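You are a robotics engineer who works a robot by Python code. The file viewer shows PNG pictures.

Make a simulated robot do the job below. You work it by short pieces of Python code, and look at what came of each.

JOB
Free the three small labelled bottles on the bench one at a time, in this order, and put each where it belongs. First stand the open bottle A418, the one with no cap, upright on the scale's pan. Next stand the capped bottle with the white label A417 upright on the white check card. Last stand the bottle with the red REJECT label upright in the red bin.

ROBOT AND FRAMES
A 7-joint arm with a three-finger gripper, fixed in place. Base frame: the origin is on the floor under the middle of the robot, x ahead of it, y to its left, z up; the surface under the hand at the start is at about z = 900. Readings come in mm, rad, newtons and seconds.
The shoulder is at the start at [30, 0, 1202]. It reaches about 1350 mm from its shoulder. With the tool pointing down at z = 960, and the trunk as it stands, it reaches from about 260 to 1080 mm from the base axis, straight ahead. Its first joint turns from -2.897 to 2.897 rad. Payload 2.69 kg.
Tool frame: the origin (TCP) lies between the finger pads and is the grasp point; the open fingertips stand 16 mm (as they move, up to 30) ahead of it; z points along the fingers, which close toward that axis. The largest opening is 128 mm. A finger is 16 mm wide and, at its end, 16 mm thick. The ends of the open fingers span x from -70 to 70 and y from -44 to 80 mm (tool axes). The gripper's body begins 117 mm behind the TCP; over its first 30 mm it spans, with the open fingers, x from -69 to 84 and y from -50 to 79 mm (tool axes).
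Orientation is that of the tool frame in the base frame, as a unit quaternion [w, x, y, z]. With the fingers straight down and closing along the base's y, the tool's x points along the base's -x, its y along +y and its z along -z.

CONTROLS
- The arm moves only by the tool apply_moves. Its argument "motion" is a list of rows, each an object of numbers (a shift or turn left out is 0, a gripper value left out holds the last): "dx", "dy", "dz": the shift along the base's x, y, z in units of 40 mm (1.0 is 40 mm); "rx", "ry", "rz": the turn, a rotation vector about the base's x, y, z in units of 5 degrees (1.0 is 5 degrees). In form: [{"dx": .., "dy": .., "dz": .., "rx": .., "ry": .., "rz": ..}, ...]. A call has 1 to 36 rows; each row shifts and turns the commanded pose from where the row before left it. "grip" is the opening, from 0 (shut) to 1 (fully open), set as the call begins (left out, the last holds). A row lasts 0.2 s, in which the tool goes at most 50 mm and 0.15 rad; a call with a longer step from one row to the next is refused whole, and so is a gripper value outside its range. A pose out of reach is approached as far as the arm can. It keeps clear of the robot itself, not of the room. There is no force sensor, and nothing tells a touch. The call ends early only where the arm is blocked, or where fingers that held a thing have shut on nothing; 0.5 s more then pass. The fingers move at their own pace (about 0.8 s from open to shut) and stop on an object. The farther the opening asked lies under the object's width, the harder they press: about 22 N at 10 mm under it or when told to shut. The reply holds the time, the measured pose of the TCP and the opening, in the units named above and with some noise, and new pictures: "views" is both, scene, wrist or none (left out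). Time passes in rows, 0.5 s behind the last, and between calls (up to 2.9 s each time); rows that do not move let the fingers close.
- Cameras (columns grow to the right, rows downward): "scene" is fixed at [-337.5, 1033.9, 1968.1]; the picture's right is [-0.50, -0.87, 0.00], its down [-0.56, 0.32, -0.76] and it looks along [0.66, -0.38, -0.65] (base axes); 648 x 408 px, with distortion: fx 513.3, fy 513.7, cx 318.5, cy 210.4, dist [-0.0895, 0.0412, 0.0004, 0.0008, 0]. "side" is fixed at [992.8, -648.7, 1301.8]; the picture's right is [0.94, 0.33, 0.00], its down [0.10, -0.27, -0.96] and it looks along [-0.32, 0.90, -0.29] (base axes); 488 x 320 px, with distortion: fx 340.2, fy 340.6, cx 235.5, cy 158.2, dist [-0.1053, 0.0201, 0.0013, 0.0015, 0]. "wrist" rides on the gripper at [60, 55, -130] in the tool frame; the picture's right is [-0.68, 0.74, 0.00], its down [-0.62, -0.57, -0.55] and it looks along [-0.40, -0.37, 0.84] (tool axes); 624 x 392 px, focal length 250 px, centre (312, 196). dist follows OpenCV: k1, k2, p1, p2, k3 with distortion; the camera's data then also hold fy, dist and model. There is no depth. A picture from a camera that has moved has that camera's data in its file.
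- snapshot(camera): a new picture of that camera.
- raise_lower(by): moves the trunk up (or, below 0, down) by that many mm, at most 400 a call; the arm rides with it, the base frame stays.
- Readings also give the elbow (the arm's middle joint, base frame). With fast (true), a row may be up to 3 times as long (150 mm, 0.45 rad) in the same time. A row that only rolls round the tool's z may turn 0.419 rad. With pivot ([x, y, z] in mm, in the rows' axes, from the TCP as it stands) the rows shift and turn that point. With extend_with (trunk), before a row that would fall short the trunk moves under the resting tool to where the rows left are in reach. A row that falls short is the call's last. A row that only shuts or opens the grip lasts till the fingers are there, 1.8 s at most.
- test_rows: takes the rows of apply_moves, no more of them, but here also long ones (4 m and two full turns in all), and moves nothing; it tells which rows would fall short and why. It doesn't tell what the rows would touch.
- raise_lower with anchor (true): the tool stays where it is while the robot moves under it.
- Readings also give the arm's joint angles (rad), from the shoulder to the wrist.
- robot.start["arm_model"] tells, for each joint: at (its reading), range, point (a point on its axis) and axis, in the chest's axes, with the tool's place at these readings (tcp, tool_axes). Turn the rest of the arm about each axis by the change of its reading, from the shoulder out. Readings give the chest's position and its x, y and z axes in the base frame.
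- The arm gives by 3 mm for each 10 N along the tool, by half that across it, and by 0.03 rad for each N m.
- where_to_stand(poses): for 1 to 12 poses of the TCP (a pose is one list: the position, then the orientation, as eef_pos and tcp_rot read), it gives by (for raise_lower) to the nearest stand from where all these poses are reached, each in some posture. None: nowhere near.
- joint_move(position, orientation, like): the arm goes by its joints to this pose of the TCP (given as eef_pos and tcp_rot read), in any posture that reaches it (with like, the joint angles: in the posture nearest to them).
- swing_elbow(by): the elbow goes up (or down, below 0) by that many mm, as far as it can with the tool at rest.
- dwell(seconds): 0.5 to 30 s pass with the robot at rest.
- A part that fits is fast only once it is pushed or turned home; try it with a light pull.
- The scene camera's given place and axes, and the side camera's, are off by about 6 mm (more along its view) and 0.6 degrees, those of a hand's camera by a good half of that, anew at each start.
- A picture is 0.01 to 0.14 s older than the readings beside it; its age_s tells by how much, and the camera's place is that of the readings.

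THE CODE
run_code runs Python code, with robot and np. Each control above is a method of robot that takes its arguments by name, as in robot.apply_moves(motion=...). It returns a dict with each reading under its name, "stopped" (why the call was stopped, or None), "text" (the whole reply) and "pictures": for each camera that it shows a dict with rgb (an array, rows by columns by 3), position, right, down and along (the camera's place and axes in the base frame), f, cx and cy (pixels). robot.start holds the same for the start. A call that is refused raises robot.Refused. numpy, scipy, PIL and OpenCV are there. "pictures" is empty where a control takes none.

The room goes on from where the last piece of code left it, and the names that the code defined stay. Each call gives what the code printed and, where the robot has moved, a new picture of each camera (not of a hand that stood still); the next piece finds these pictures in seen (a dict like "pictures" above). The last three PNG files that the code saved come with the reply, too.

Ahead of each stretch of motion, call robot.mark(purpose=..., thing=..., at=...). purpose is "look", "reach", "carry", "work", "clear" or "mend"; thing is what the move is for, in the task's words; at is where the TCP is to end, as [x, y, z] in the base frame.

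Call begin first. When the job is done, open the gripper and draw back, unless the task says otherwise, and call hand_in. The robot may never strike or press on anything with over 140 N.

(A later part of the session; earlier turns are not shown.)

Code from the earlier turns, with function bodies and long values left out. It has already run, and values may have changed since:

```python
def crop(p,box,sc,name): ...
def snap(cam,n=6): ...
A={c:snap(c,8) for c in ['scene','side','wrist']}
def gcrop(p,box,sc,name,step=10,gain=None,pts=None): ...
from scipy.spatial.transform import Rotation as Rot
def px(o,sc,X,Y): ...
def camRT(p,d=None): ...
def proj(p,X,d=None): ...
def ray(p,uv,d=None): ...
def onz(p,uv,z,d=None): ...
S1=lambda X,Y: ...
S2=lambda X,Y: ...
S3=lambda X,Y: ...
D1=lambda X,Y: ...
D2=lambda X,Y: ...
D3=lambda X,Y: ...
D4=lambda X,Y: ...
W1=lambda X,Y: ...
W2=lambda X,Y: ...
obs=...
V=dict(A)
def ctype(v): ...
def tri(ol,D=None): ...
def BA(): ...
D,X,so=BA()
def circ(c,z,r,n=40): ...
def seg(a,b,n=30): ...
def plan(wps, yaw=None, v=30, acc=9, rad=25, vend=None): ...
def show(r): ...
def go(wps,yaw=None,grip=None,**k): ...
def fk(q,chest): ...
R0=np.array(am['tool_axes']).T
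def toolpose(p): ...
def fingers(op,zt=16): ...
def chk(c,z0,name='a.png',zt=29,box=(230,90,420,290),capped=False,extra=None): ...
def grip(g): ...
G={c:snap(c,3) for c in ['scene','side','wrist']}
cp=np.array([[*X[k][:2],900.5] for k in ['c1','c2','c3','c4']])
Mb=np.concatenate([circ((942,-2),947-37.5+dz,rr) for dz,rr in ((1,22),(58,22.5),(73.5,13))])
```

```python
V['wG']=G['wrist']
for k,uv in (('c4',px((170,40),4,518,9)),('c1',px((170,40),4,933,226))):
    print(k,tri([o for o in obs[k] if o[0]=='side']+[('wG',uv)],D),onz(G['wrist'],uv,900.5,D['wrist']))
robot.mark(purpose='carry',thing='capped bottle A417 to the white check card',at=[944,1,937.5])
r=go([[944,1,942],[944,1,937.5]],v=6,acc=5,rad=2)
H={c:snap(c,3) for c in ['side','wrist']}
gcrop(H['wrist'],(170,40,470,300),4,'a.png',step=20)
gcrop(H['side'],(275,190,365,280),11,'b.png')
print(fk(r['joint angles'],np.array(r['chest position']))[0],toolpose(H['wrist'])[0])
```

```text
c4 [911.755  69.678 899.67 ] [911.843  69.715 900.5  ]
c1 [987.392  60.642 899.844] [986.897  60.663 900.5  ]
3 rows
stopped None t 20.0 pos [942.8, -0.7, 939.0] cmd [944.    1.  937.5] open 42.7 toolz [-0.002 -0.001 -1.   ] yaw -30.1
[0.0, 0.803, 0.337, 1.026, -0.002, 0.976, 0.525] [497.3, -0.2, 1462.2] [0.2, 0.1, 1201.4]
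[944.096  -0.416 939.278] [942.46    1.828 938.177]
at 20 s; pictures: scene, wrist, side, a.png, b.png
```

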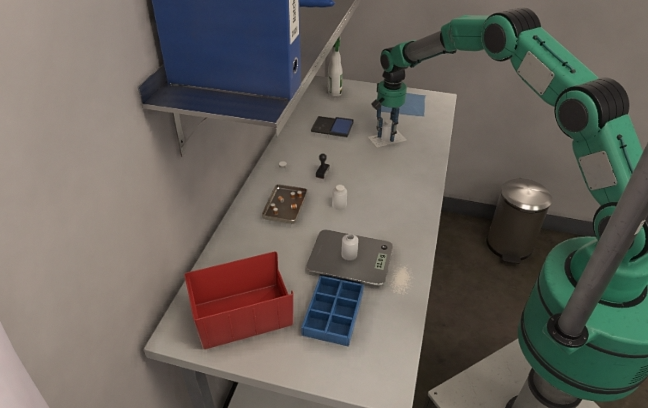

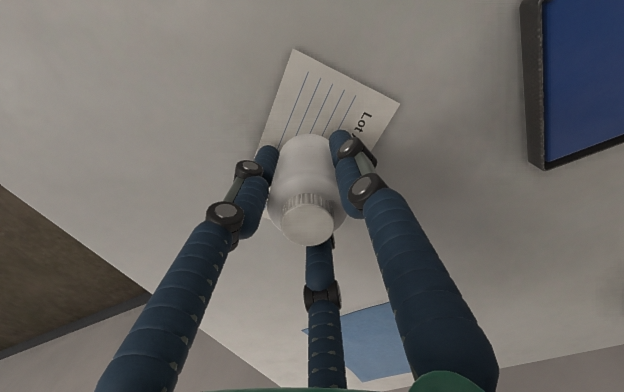

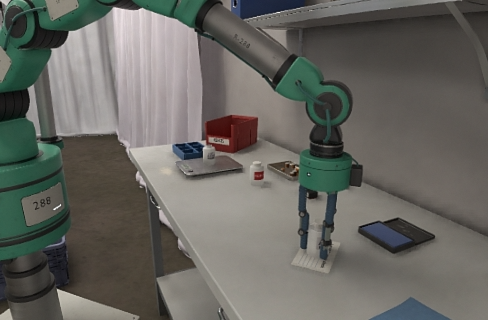

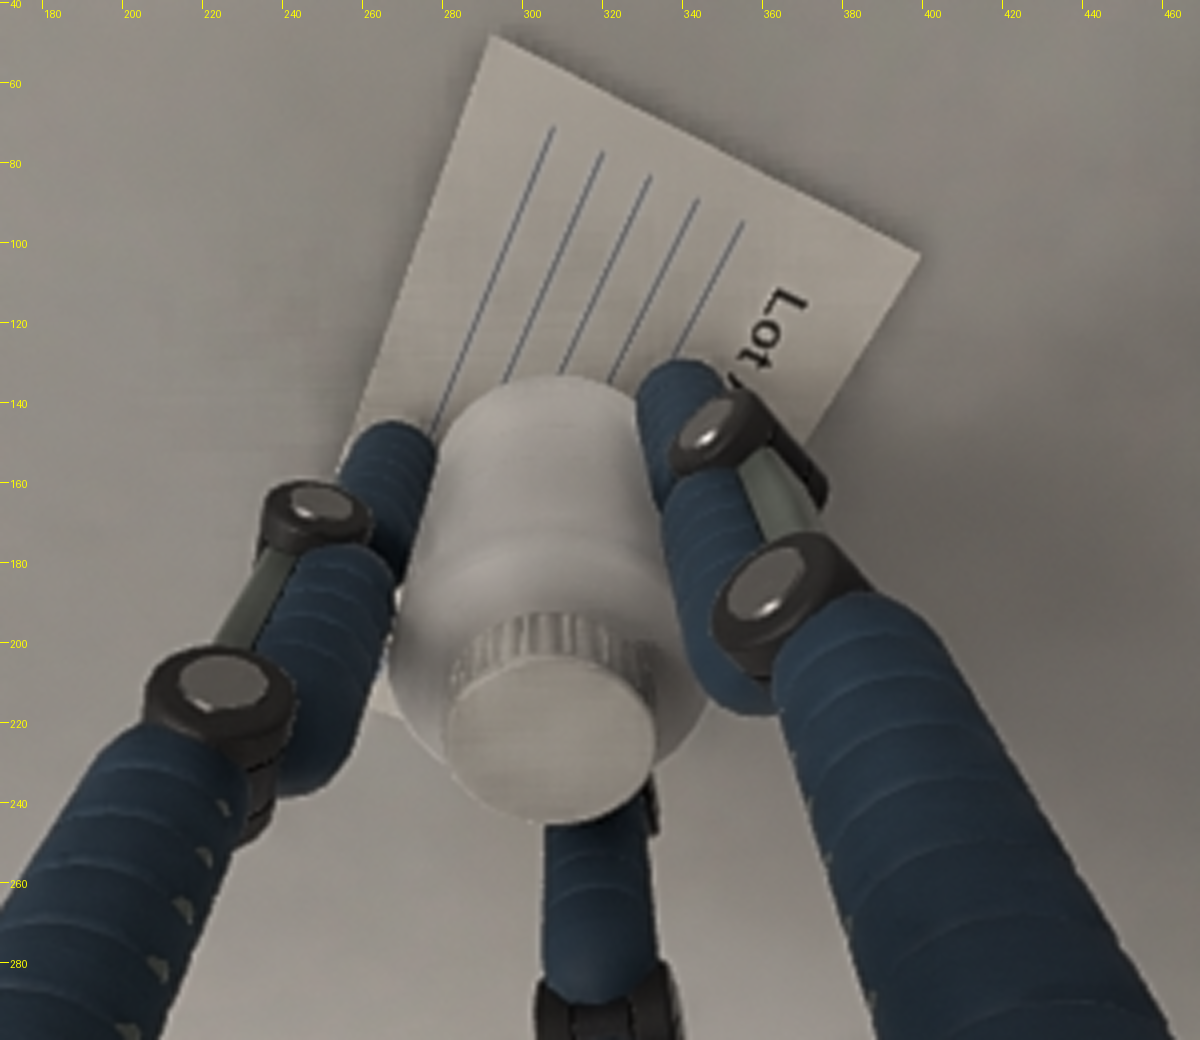

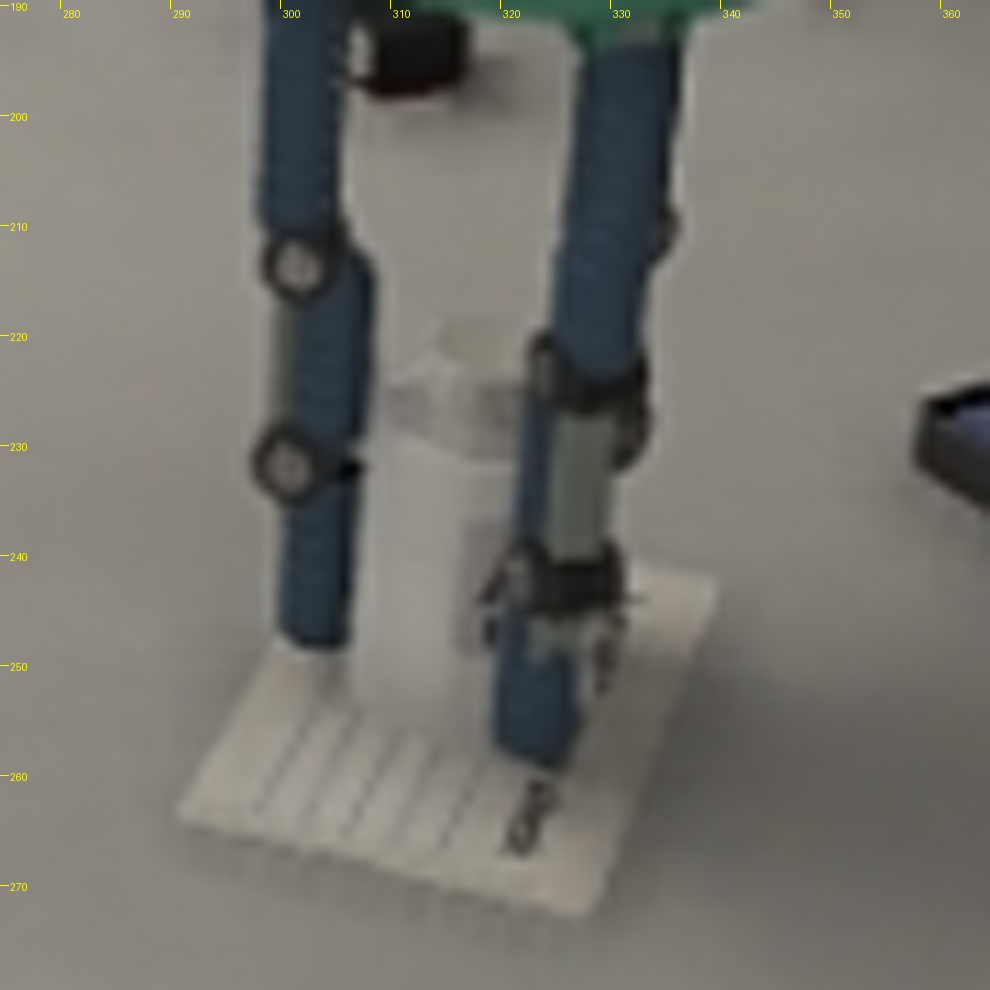

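```python
robot.mark(purpose='clear',thing='capped bottle A417',at=[944,1,938])
r=grip(0.66)
```

```text
stopped None t 21.1 pos [944.1, 0.3, 937.7] cmd [944.    1.  937.5] open 84.3 toolz [ 0.004  0.001 -1.   ] yaw -30.1
[0.0, 0.801, 0.339, 1.028, 0.0, 0.97, 0.524] [497.3, -0.2, 1462.2] [0.3, 0.0, 1201.4]
at 21 s; pictures: scene, wrist, side
```

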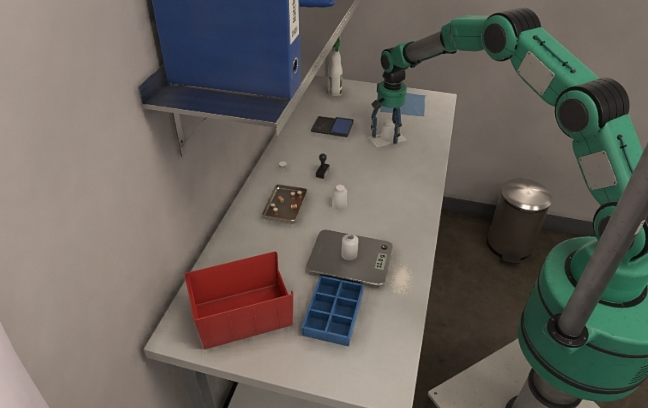

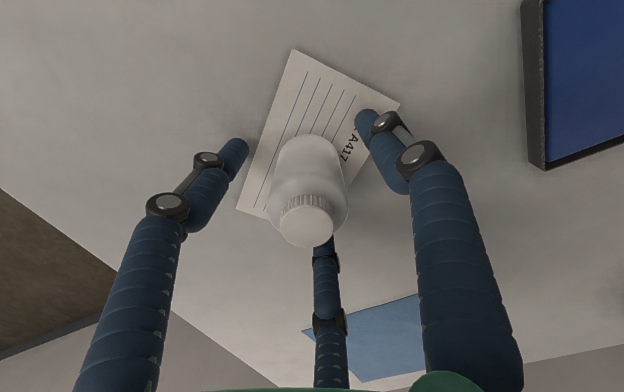

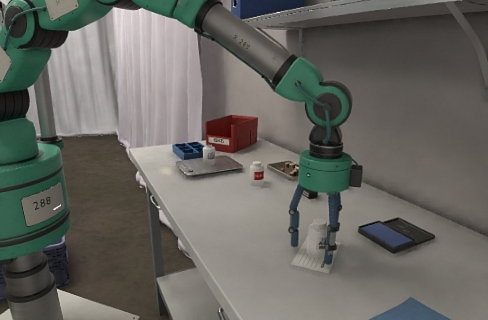

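```python
robot.mark(purpose='reach',thing='bottle with the red REJECT label',at=[703,357,939])
r=go([[944,1,1052],[703,357,1042],[703,357,939]],yaw=-20,v=40,acc=(10,7),rad=[45,45])
C4=chk((703.0,357.0),900,zt=27,capped=True)
gcrop(snap('side',3),(230,130,350,280),7,'b.png')
```

```text
21 rows
stopped None t 25.7 pos [702.7, 356.3, 939.8] cmd [703. 357. 939.] open 84.3 toolz [-0.    -0.002 -1.   ] yaw -20.3
[-0.485, 0.476, 0.508, 1.407, 0.0, 0.749, 0.84] [366.5, 178.9, 1562.3] [0.3, 0.1, 1201.4]
tool from cam [702.997 356.638 938.842]
at 26 s; pictures: scene, wrist, side, a.png, b.png
```

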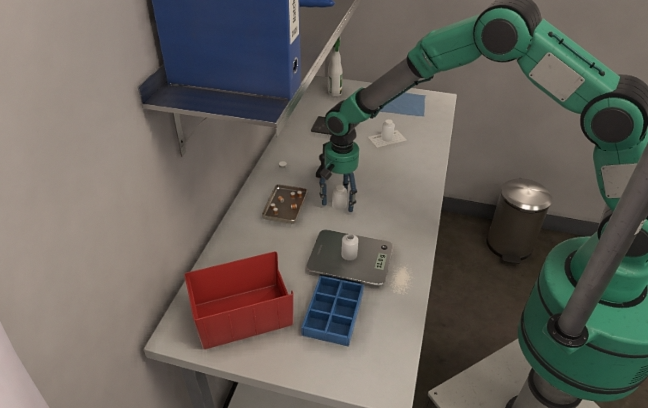

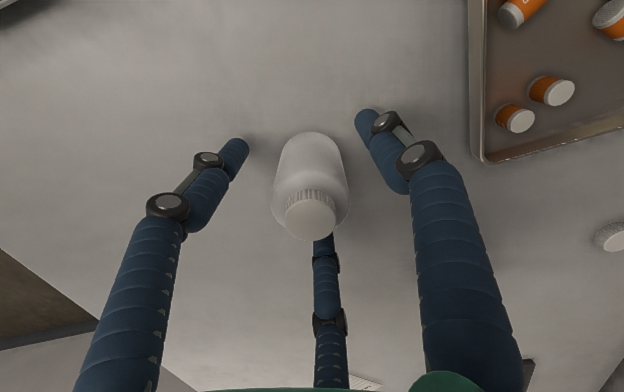

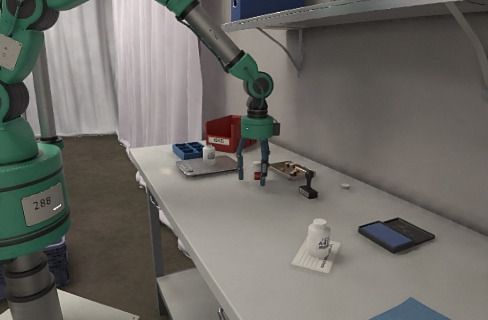

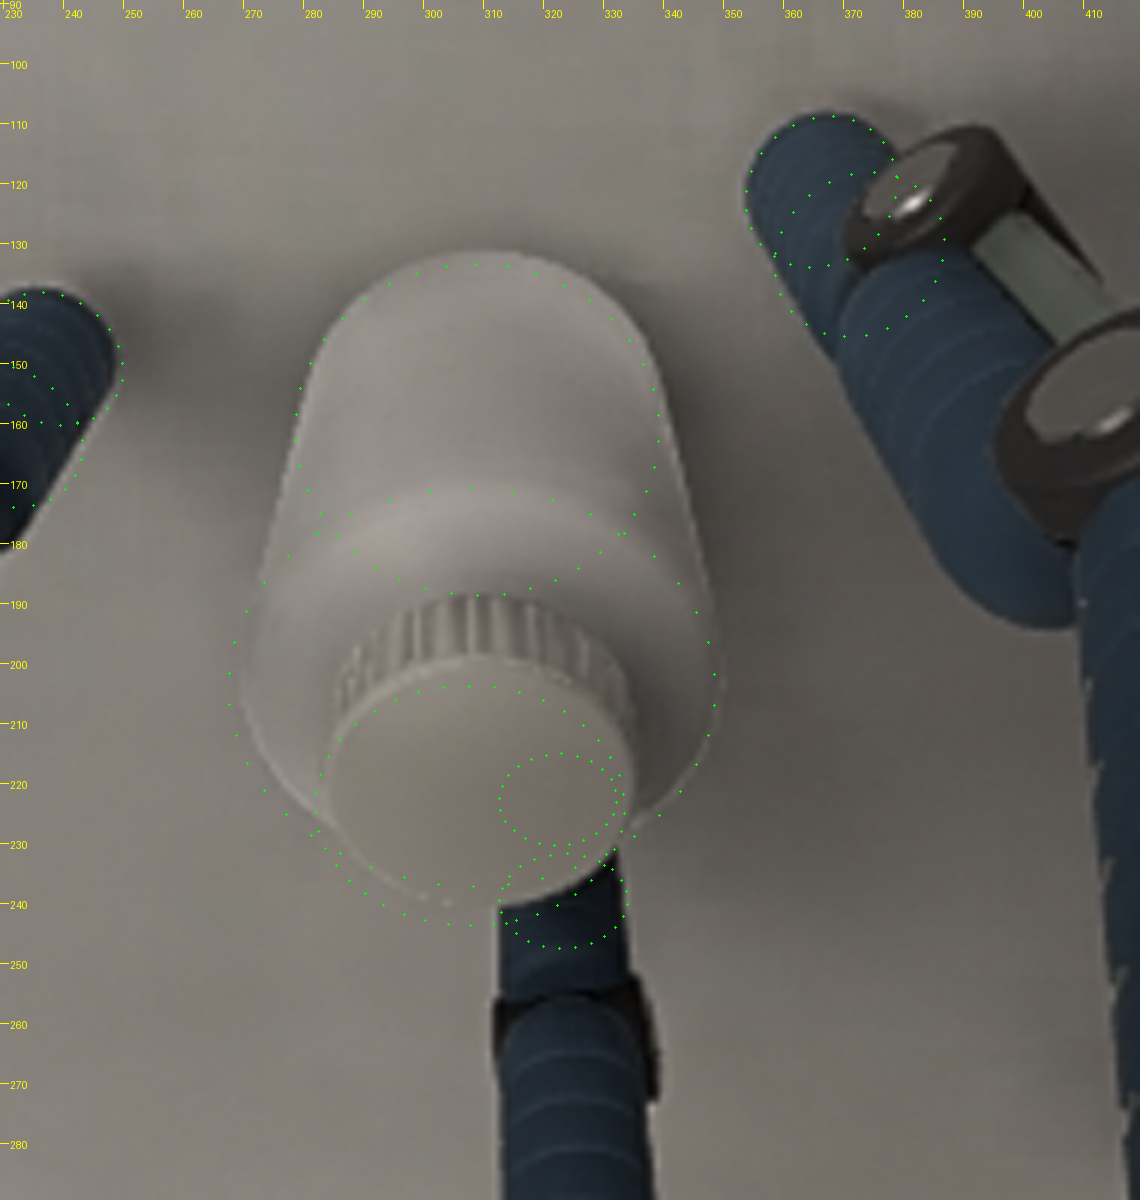

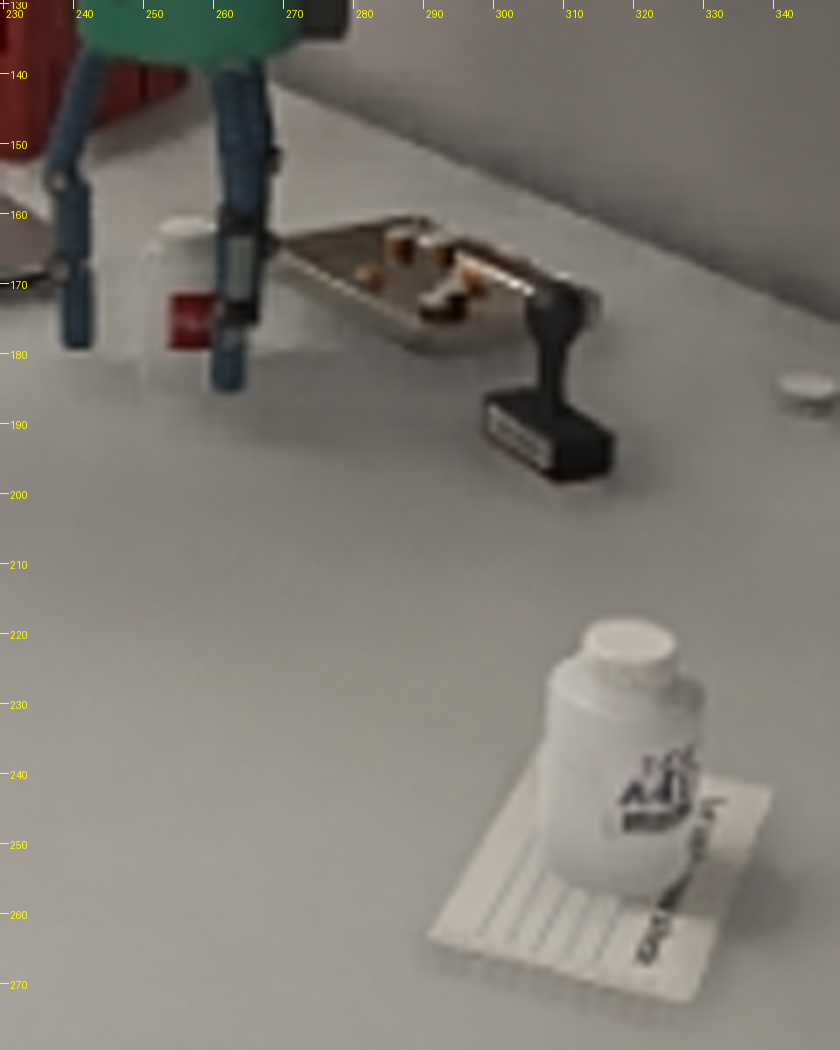

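```python
r=grip(0.28)
rows,Q,_=plan([[703,357,1005],[548,556,1020],[418,585,1020],[452.5,774,1020],[452.5,774,953]],yaw=-11,v=32,acc=(9,7),rad=[35,55,55,24])
print(len(rows),robot.test_rows(motion=rows)['text'])
ch=np.array(r['chest position'])
def ik(p,yaw,q0):
    Rt=Rot.from_euler('z',yaw,degrees=True).as_matrix()@R0; q=np.array(q0,float)
    for it in range(8):
        def e(q):
            t,R,_=fk(q,ch); return np.r_[(p-t)/500,Rot.from_matrix(Rt@R.T).as_rotvec()]
        e0=e(q);J=np.array([(e0-e(q+np.eye(7)[i]*1e-5))/1e-5 for i in range(7)]).T
        q=q+np.linalg.pinv(J)@e0
    return q
n1=np.array([1,1,0])/2**.5; e1=np.array([1,-1,0])/2**.5; sc0=np.array([458,669.5,1396])
def dshelf(P):
    d=P-sc0; return np.linalg.norm(np.stack([np.minimum(d@n1,0),np.minimum(d@e1,0),np.minimum(d[:,2],0)],1),axis=1)
bax=np.array([0.183,0.983]);bl=np.array([0.983,-0.183]);bf=np.array([435.4,681.5])
q=r['joint angles']
for p in Q:
    q=ik(p,-15,q);J=fk(q,ch)[2]
    fa=seg(J[5],J[4],40); ds=dshelf(fa)
    print(p.round(0),'j6',q[5].round(2),'forearm axis-shelf',ds.min().round(0),'at',ds.argmin()*9,'A418',np.hypot(*(p[:2]-[492,455])).round(0),'bin along/lat',((p[:2]-bf)@bax).round(0),((p[:2]-bf)@bl).round(0))
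def bp(a,l,z): return [*(bf+a*bax+l*bl),z]
Bm=np.concatenate([seg(bp(0,-73,1023),bp(233,-73,1023)),seg(bp(0,73,1023),bp(233,73,1023)),seg(bp(233,-73,1023),bp(233,73,1023)),seg(bp(2,-60,966),bp(2,60,966)),seg(bp(1,-60,966),bp(1,-60,1023),10),seg(bp(1,60,966),bp(1,60,1023),10),seg(bp(3,-70,900),bp(3,70,900)),seg(bp(3,-70,900),bp(230,-70,900))])
gcrop(A['scene'],(175,240,305,355),8,'a.png',pts=proj(A['scene'],Bm,D['scene']))
gcrop(A['side'],(195,105,265,160),14,'b.png',pts=proj(A['side'],Bm,D['side']))
```

```text
stopped None t 26.7 pos [702.8, 356.5, 940.0] cmd [703. 357. 939.] open 43.7 toolz [-0.    -0.002 -1.   ] yaw -20.3
[-0.487, 0.476, 0.508, 1.407, 0.0, 0.75, 0.84] [366.5, 178.9, 1562.3] [0.2, 0.1, 1201.4]
25 every row is in reach
[703. 357. 939.] j6 0.75 forearm axis-shelf 153.0 at 108 A418 233.0 bin along/lat -270.0 322.0
[703. 357. 944.] j6 0.76 forearm axis-shelf 151.0 at 99 A418 233.0 bin along/lat -270.0 322.0
[703. 357. 958.] j6 0.77 forearm axis-shelf 143.0 at 90 A418 233.0 bin along/lat -270.0 322.0
[703. 358. 981.] j6 0.8 forearm axis-shelf 129.0 at 63 A418 232.0 bin along/lat -270.0 322.0
[ 692.  372. 1004.] j6 0.83 forearm axis-shelf 113.0 at 45 A418 216.0 bin along/lat -258.0 309.0
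[ 672.  396. 1008.] j6 0.83 forearm axis-shelf 107.0 at 45 A418 190.0 bin along/lat -237.0 285.0
[ 653.  421. 1010.] j6 0.83 forearm axis-shelf 104.0 at 45 A418 165.0 bin along/lat -216.0 262.0
[ 634.  446. 1012.] j6 0.83 forearm axis-shelf 100.0 at 45 A418 142.0 bin along/lat -195.0 238.0
[ 614.  471. 1014.] j6 0.83 forearm axis-shelf 96.0 at 45 A418 123.0 bin along/lat -174.0 214.0
[ 595.  496. 1015.] j6 0.84 forearm axis-shelf 92.0 at 45 A418 111.0 bin along/lat -153.0 191.0
[ 575.  520. 1017.] j6 0.84 forearm axis-shelf 89.0 at 45 A418 106.0 bin along/lat -133.0 167.0
[ 552.  542. 1019.] j6 0.84 forearm axis-shelf 88.0 at 45 A418 106.0 bin along/lat -116.0 140.0
[ 525.  558. 1020.] j6 0.84 forearm axis-shelf 93.0 at 45 A418 108.0 bin along/lat -105.0 111.0
[ 495.  568. 1020.] j6 0.83 forearm axis-shelf 102.0 at 36 A418 113.0 bin along/lat -101.0 79.0
[ 464.  575. 1020.] j6 0.81 forearm axis-shelf 113.0 at 18 A418 123.0 bin along/lat -99.0 48.0
[ 437.  591. 1020.] j6 0.81 forearm axis-shelf 118.0 at 18 A418 146.0 bin along/lat -89.0 19.0
[ 426.  620. 1020.] j6 0.83 forearm axis-shelf 109.0 at 27 A418 177.0 bin along/lat -62.0 3.0
[ 430.  651. 1020.] j6 0.86 forearm axis-shelf 94.0 at 36 A418 206.0 bin along/lat -31.0 0.0
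[ 436.  682. 1020.] j6 0.9 forearm axis-shelf 79.0 at 63 A418 234.0 bin along/lat 1.0 0.0
[ 441.  713. 1020.] j6 0.93 forearm axis-shelf 70.0 at 81 A418 263.0 bin along/lat 33.0 0.0
[ 447.  745. 1020.] j6 0.97 forearm axis-shelf 65.0 at 108 A418 293.0 bin along/lat 64.0 -0.0
[ 452.  771. 1010.] j6 1.0 forearm axis-shelf 69.0 at 135 A418 319.0 bin along/lat 91.0 -0.0
[452. 774. 986.] j6 0.98 forearm axis-shelf 80.0 at 153 A418 321.0 bin along/lat 94.0 -0.0
[452. 774. 968.] j6 0.95 forearm axis-shelf 88.0 at 162 A418 321.0 bin along/lat 94.0 -0.0
[452. 774. 957.] j6 0.94 forearm axis-shelf 94.0 at 171 A418 321.0 bin along/lat 94.0 -0.0
[452. 774. 953.] j6 0.94 forearm axis-shelf 96.0 at 171 A418 321.0 bin along/lat 94.0 -0.0
at 27 s; pictures: scene, wrist, side, a.png, b.png
```

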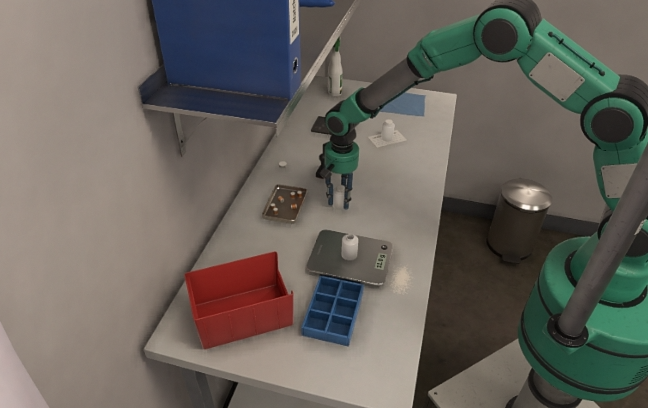

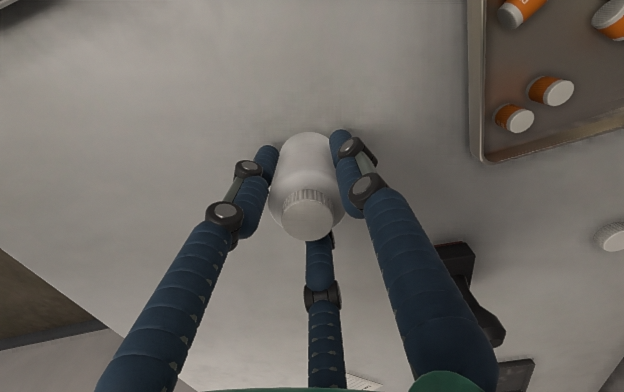

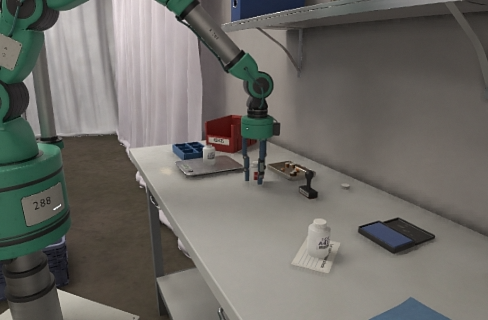

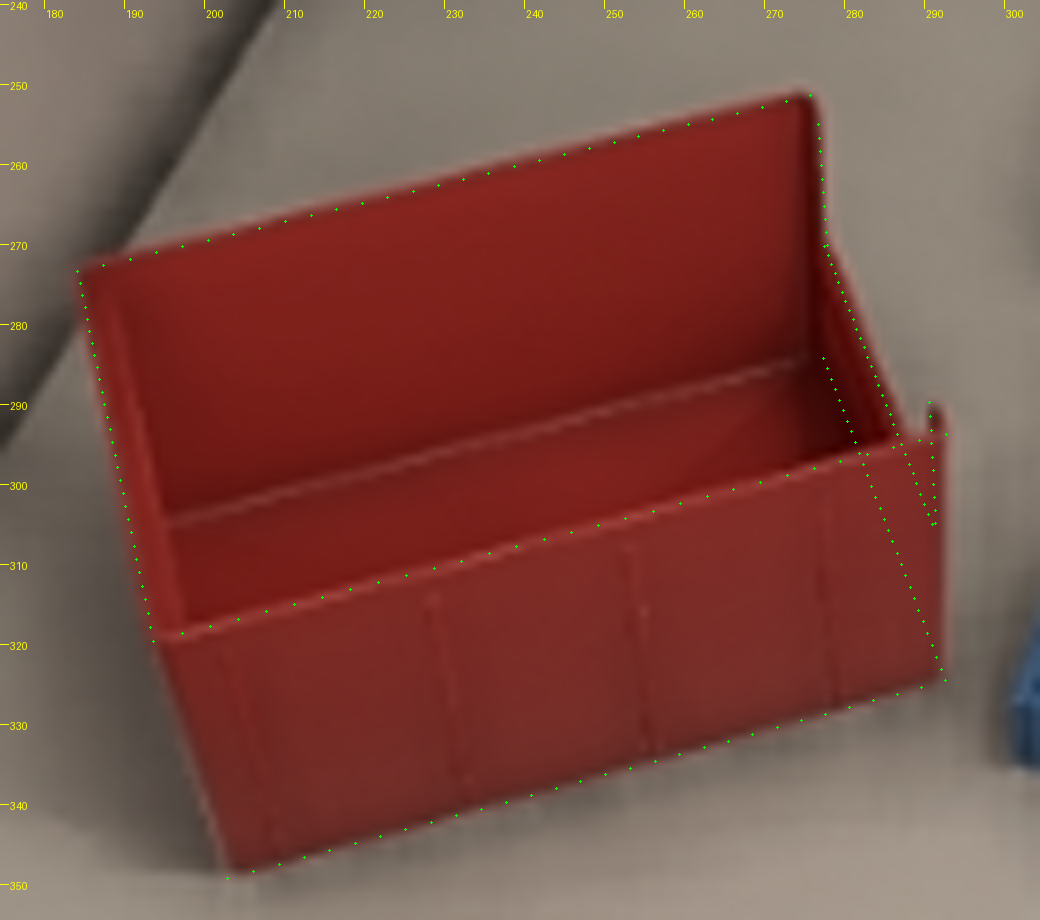

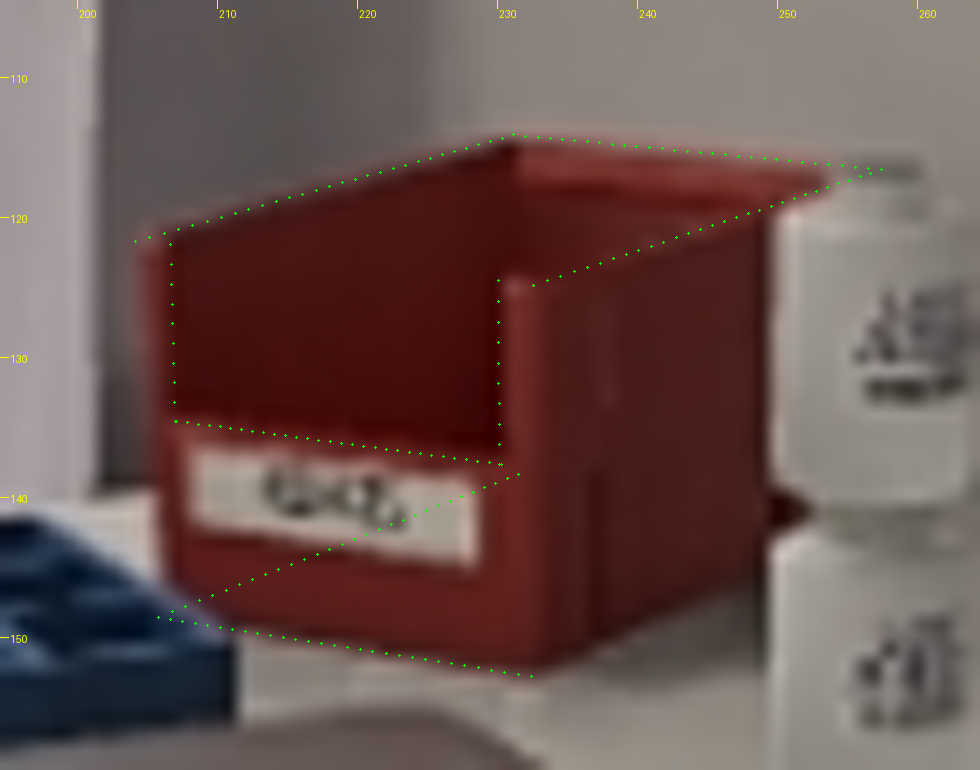

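```python
robot.mark(purpose='carry',thing='REJECT bottle into the red bin',at=[451.5,774,942])
r=go([[703,357,1005],[548,556,1021],[417,585,1021],[451.5,774,1021],[451.5,774,954]],yaw=-11,v=32,acc=(9,7),rad=[35,55,55,24])
K={c:snap(c,4) for c in ['scene','side','wrist']}
gcrop(K['wrist'],(0,0,624,392),2,'a.png',step=20,gain=(0,170))
gcrop(K['scene'],(175,200,305,355),7,'b.png')
```

```text
25 rows
stopped None t 32.2 pos [450.8, 772.7, 954.6] cmd [451.5 774.  954. ] open 43.0 toolz [ 0.  0. -1.] yaw -11.1
[-1.072, 0.703, 0.387, 1.114, 0.0, 0.937, 1.265] [239.1, 388.9, 1500.4] [0.2, 0.1, 1201.5]
at 32 s; pictures: scene, wrist, side, a.png, b.png
```

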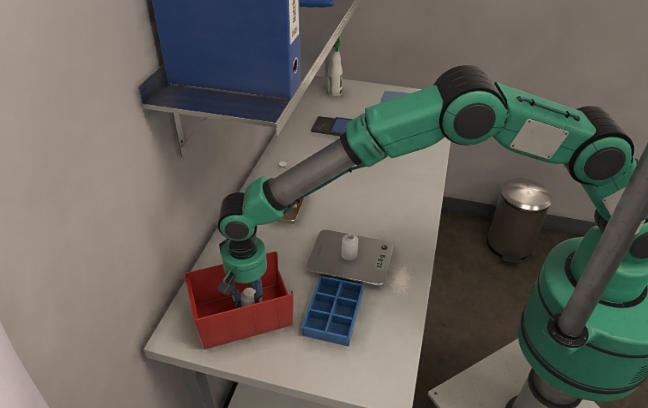

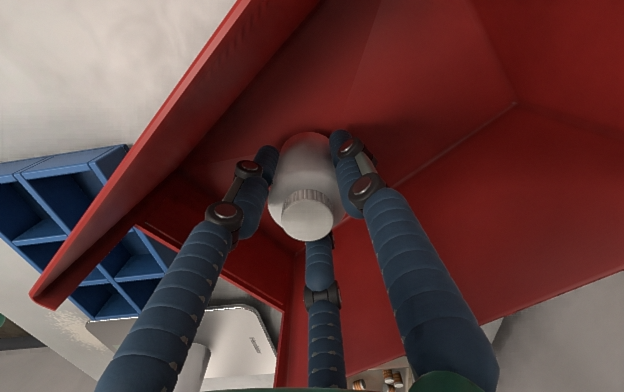

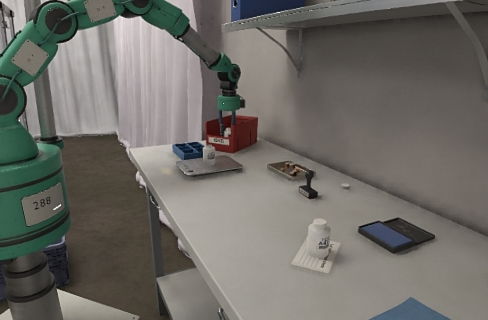

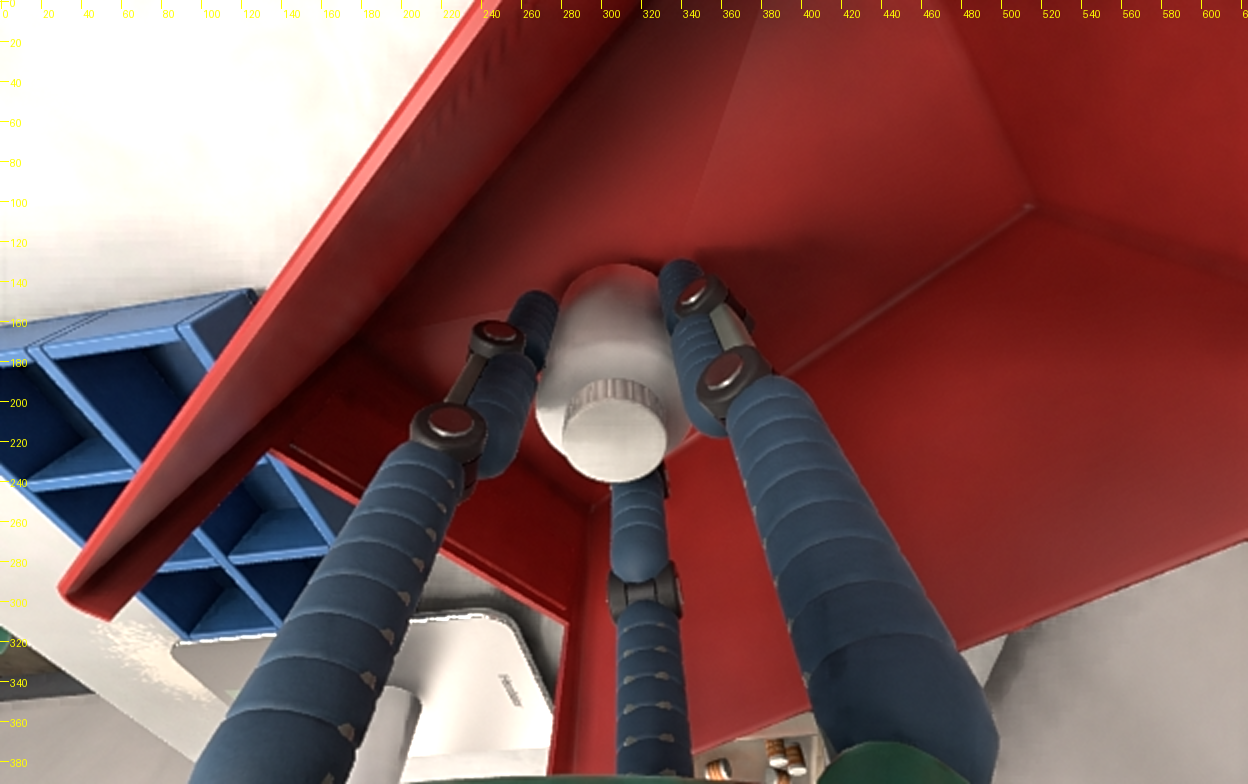

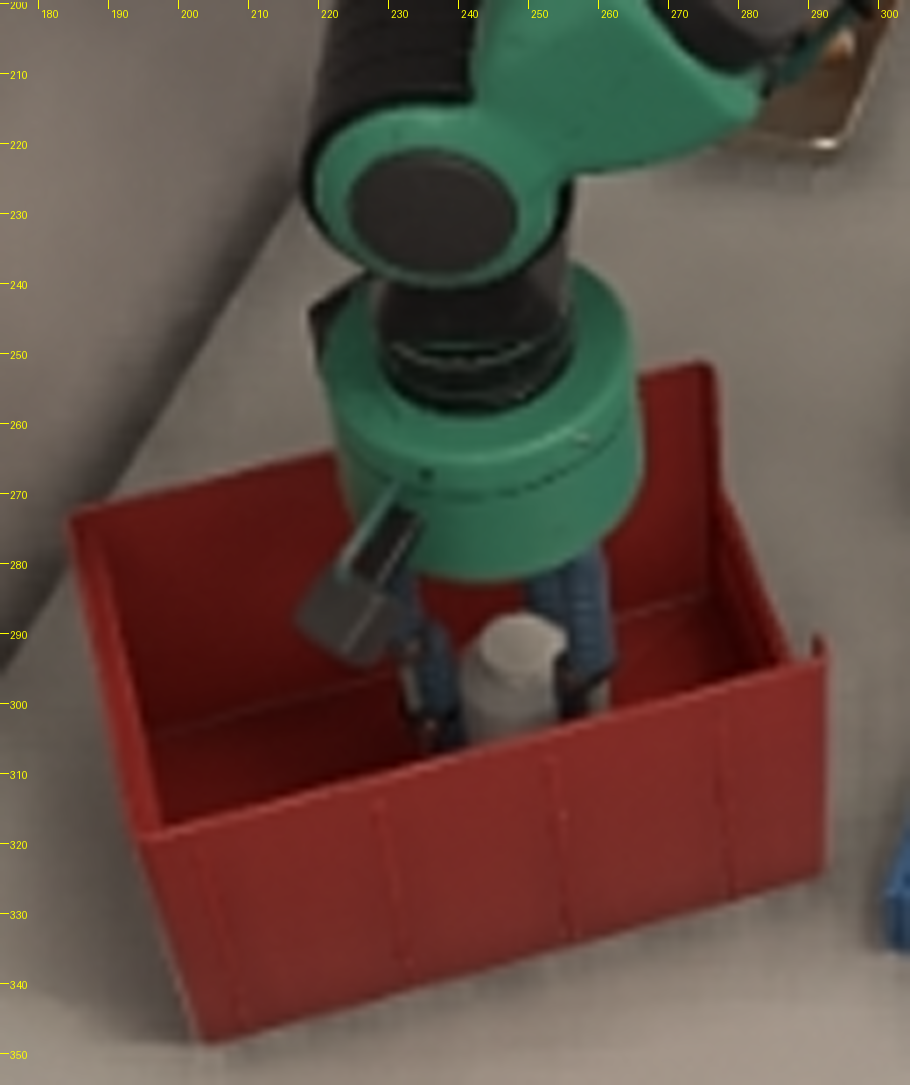

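```python
def bc(P): return np.array([(P[:2]-bf)@bax,(P[:2]-bf)@bl,P[2]]).round(1)
for z in (900,903,906,910):
    print([bc(onz(K['wrist'],px((0,0),2,*uv),z,D['wrist'])) for uv in ((1031,206),(589,510),(355,340),(645,0),(790,373))], bc(onz(A['scene'],px((175,240),8,500,438),z,D['scene'])))
print([bc(onz(K['wrist'],px((0,0),2,*uv),1023,D['wrist'])) for uv in ((58,590),(108,620),(465,0),(1247,540),(700,752))])
print([bc(onz(K['wrist'],px((0,0),2,*uv),967,D['wrist'])) for uv in ((271,453),(565,624))])
print(toolpose(K['wrist'])[0])
```

```text
[array([228.5,  71.8, 900. ]), array([  3.4,  71.7, 900. ]), array([  3.6, -65.4, 900. ]), array([166.4, -66.1, 900. ]), array([127.1,  72.3, 900. ])] [114.1  71.2 900. ]
[array([227.3,  69.7, 903. ]), array([  5.7,  69.6, 903. ]), array([  5.9, -65.3, 903. ]), array([166.2, -66. , 903. ]), array([127.4,  70.2, 903. ])] [114.4  68.7 903. ]
[array([226. ,  67.6, 906. ]), array([  8.1,  67.5, 906. ]), array([  8.3, -65.2, 906. ]), array([165.9, -65.8, 906. ]), array([127.8,  68.1, 906. ])] [114.6  66.2 906. ]
[array([224.4,  64.8, 910. ]), array([ 11.3,  64.7, 910. ]), array([ 11.5, -65. , 910. ]), array([165.6, -65.7, 910. ]), array([128.4,  65.3, 910. ])] [115.   62.8 910. ]
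[array([   5.3,  -72.3, 1023. ]), array([   1.3,  -61.7, 1023. ]), array([ 143.2,  -73.4, 1023. ]), array([ 185.5,   76. , 1023. ]), array([  54.2,   76.5, 1023. ])]
[array([  2.4, -60.1, 967. ]), array([  2.2,  64.6, 967. ])]
[452.184 773.601 954.267]
at 32 s; pictures: none, as the robot has not moved
```

```python
robot.mark(purpose='carry',thing='REJECT bottle into the red bin',at=[452.5,774,941.5])
r=go([[452.5,774,941.5]],v=6,acc=5)
K2=snap('wrist',3)
print(fk(r['joint angles'],np.array(r['chest position']))[0],toolpose(K2)[0])
gcrop(K['wrist'],(230,100,400,270),5,'a.png',gain=(0,170))
gcrop(K2,(230,100,400,270),5,'b.png',gain=(0,170))
```

```text
4 rows
stopped None t 33.2 pos [452.8, 772.9, 944.5] cmd [452.5 774.  941.5] open 43.0 toolz [ 0.  0. -1.] yaw -11.1
[-1.07, 0.712, 0.391, 1.112, 0.0, 0.927, 1.265] [244.8, 392.3, 1491.9] [-0.0, 0.0, 1201.5]
[452.472 771.948 944.971] [451.292 771.813 943.405]
at 33 s; pictures: scene, wrist, side, a.png, b.png
```

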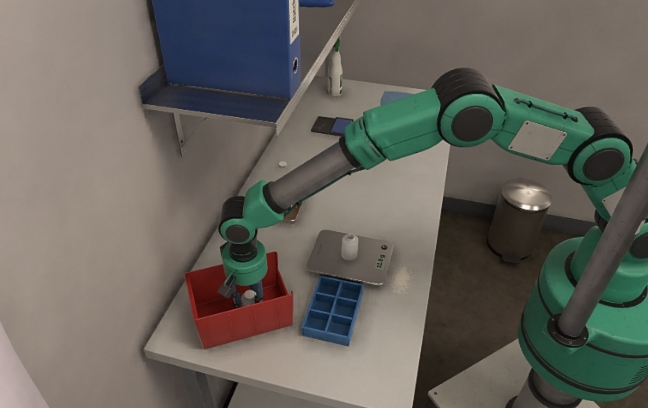

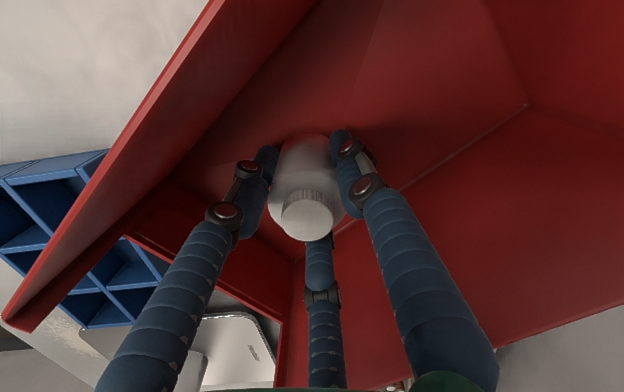

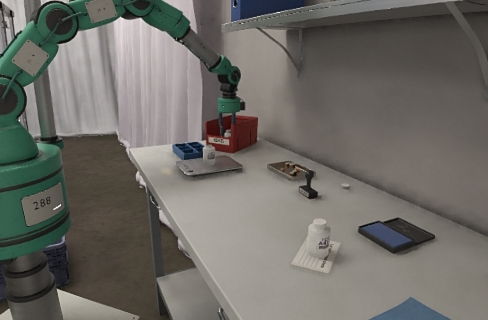

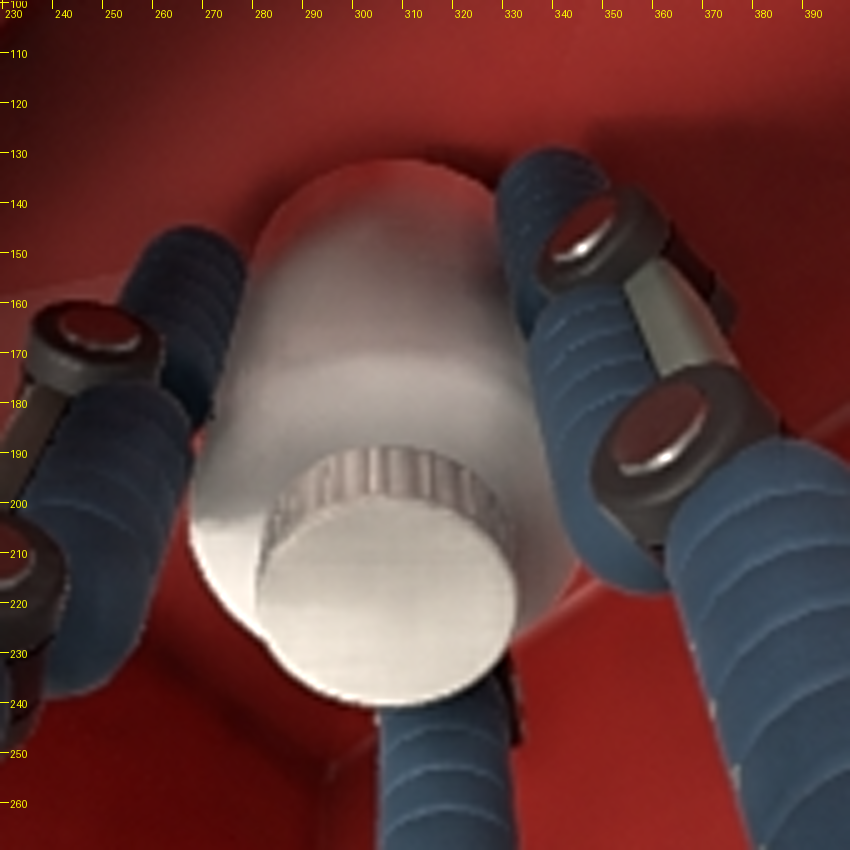

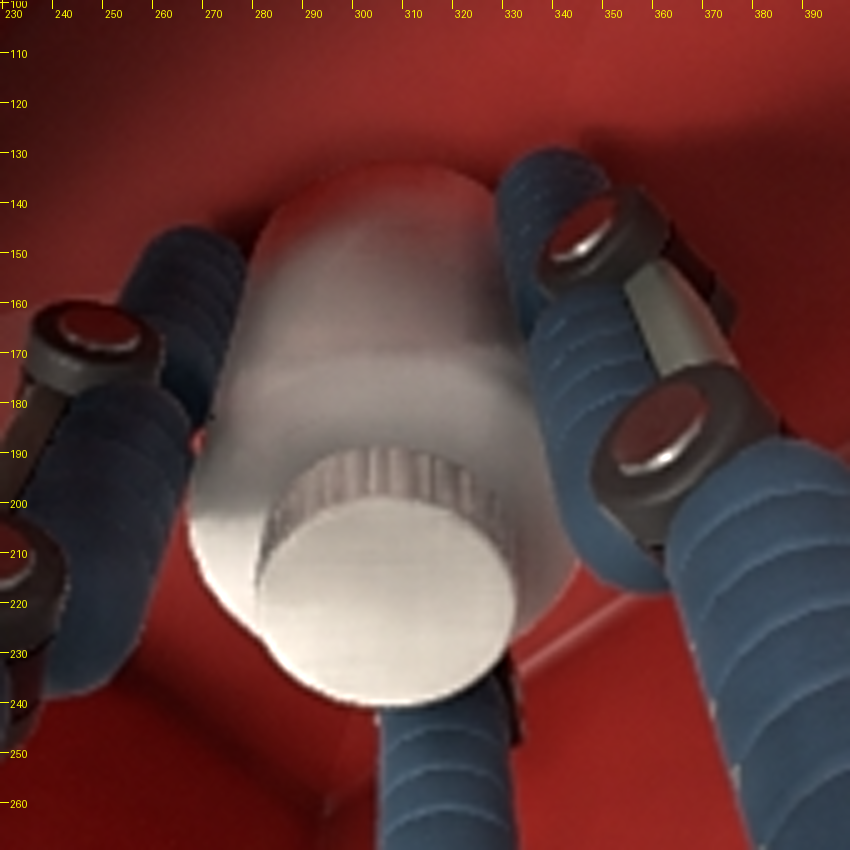

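```python
robot.mark(purpose='clear',thing='REJECT bottle in the red bin',at=[452.5,774,942])
r=grip(0.5)
K3=chk((452.5,773),904,zt=29,capped=True)
```

```text
stopped None t 34.1 pos [453.4, 772.0, 942.0] cmd [452.5 774.  941.5] open 63.7 toolz [ 0.  0. -1.] yaw -11.1
[-1.07, 0.716, 0.393, 1.11, 0.0, 0.925, 1.264] [244.9, 393.8, 1496.2] [0.2, 0.2, 1201.4]
tool from cam [452.169 772.778 940.9  ]
at 34 s; pictures: scene, wrist, side, a.png
```

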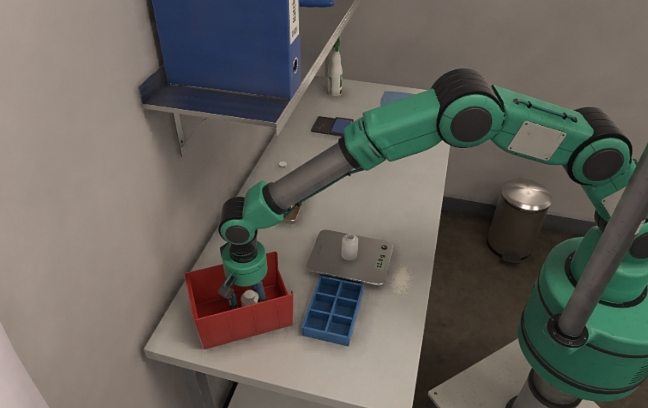

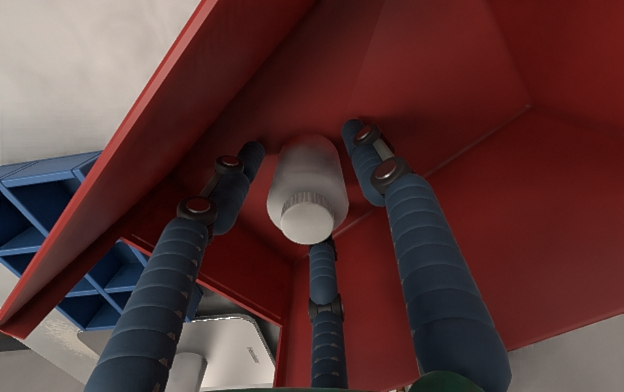

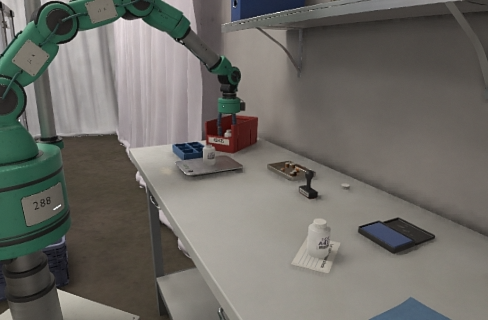

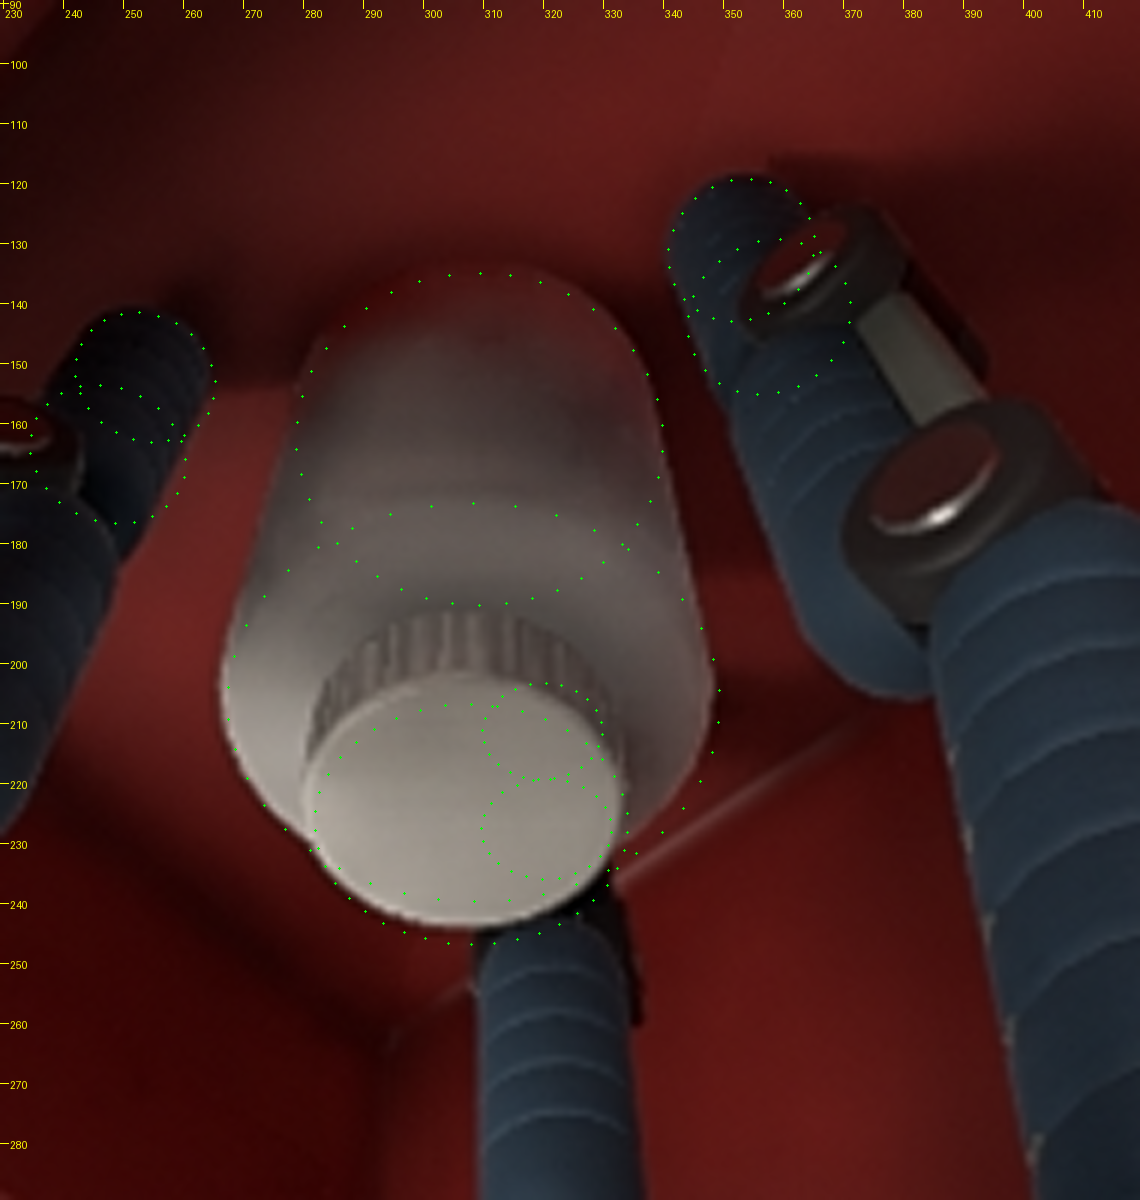

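```python
robot.mark(purpose='clear',thing='REJECT bottle in the red bin',at=[395,515,1130])
r=go([[452.5,774,1021],[420,592,1021]],v=30,acc=(9,14),rad=15)
if r['stopped'] is None:
    r=go([[395,515,1130]],grip=1.0,v=34,acc=(16,10))
Z={c:snap(c,6) for c in ['scene','side']}
gcrop(Z['scene'],(170,100,430,360),4,'a.png',step=20)
gcrop(Z['side'],(160,100,360,280),6,'b.png',step=20)
d=np.abs(Z['scene']['rgb']-A['scene']['rgb'])
gcrop({'rgb':d*4},(130,0,470,370),3,'c.png',step=20)
```

```text
12 rows
stopped None t 36.9 pos [420.4, 591.4, 1021.9] cmd [ 420.  592. 1021.] open 63.7 toolz [ 0.     0.002 -1.   ] yaw -11.1
[-0.988, 0.297, 0.513, 1.531, 0.002, 0.801, 1.182] [199.4, 258.4, 1623.2] [0.3, 0.1, 1201.4]
7 rows
stopped None t 38.7 pos [395.3, 514.0, 1129.1] cmd [ 395.  515. 1130.] open 127.8 toolz [ 0.  0. -1.] yaw -11.1
[-0.955, 0.072, 0.478, 1.684, 0.0, 0.909, 1.148] [147.5, 162.3, 1686.3] [0.1, 0.0, 1201.4]
at 39 s; pictures: scene, wrist, side, a.png, b.png, c.png
```

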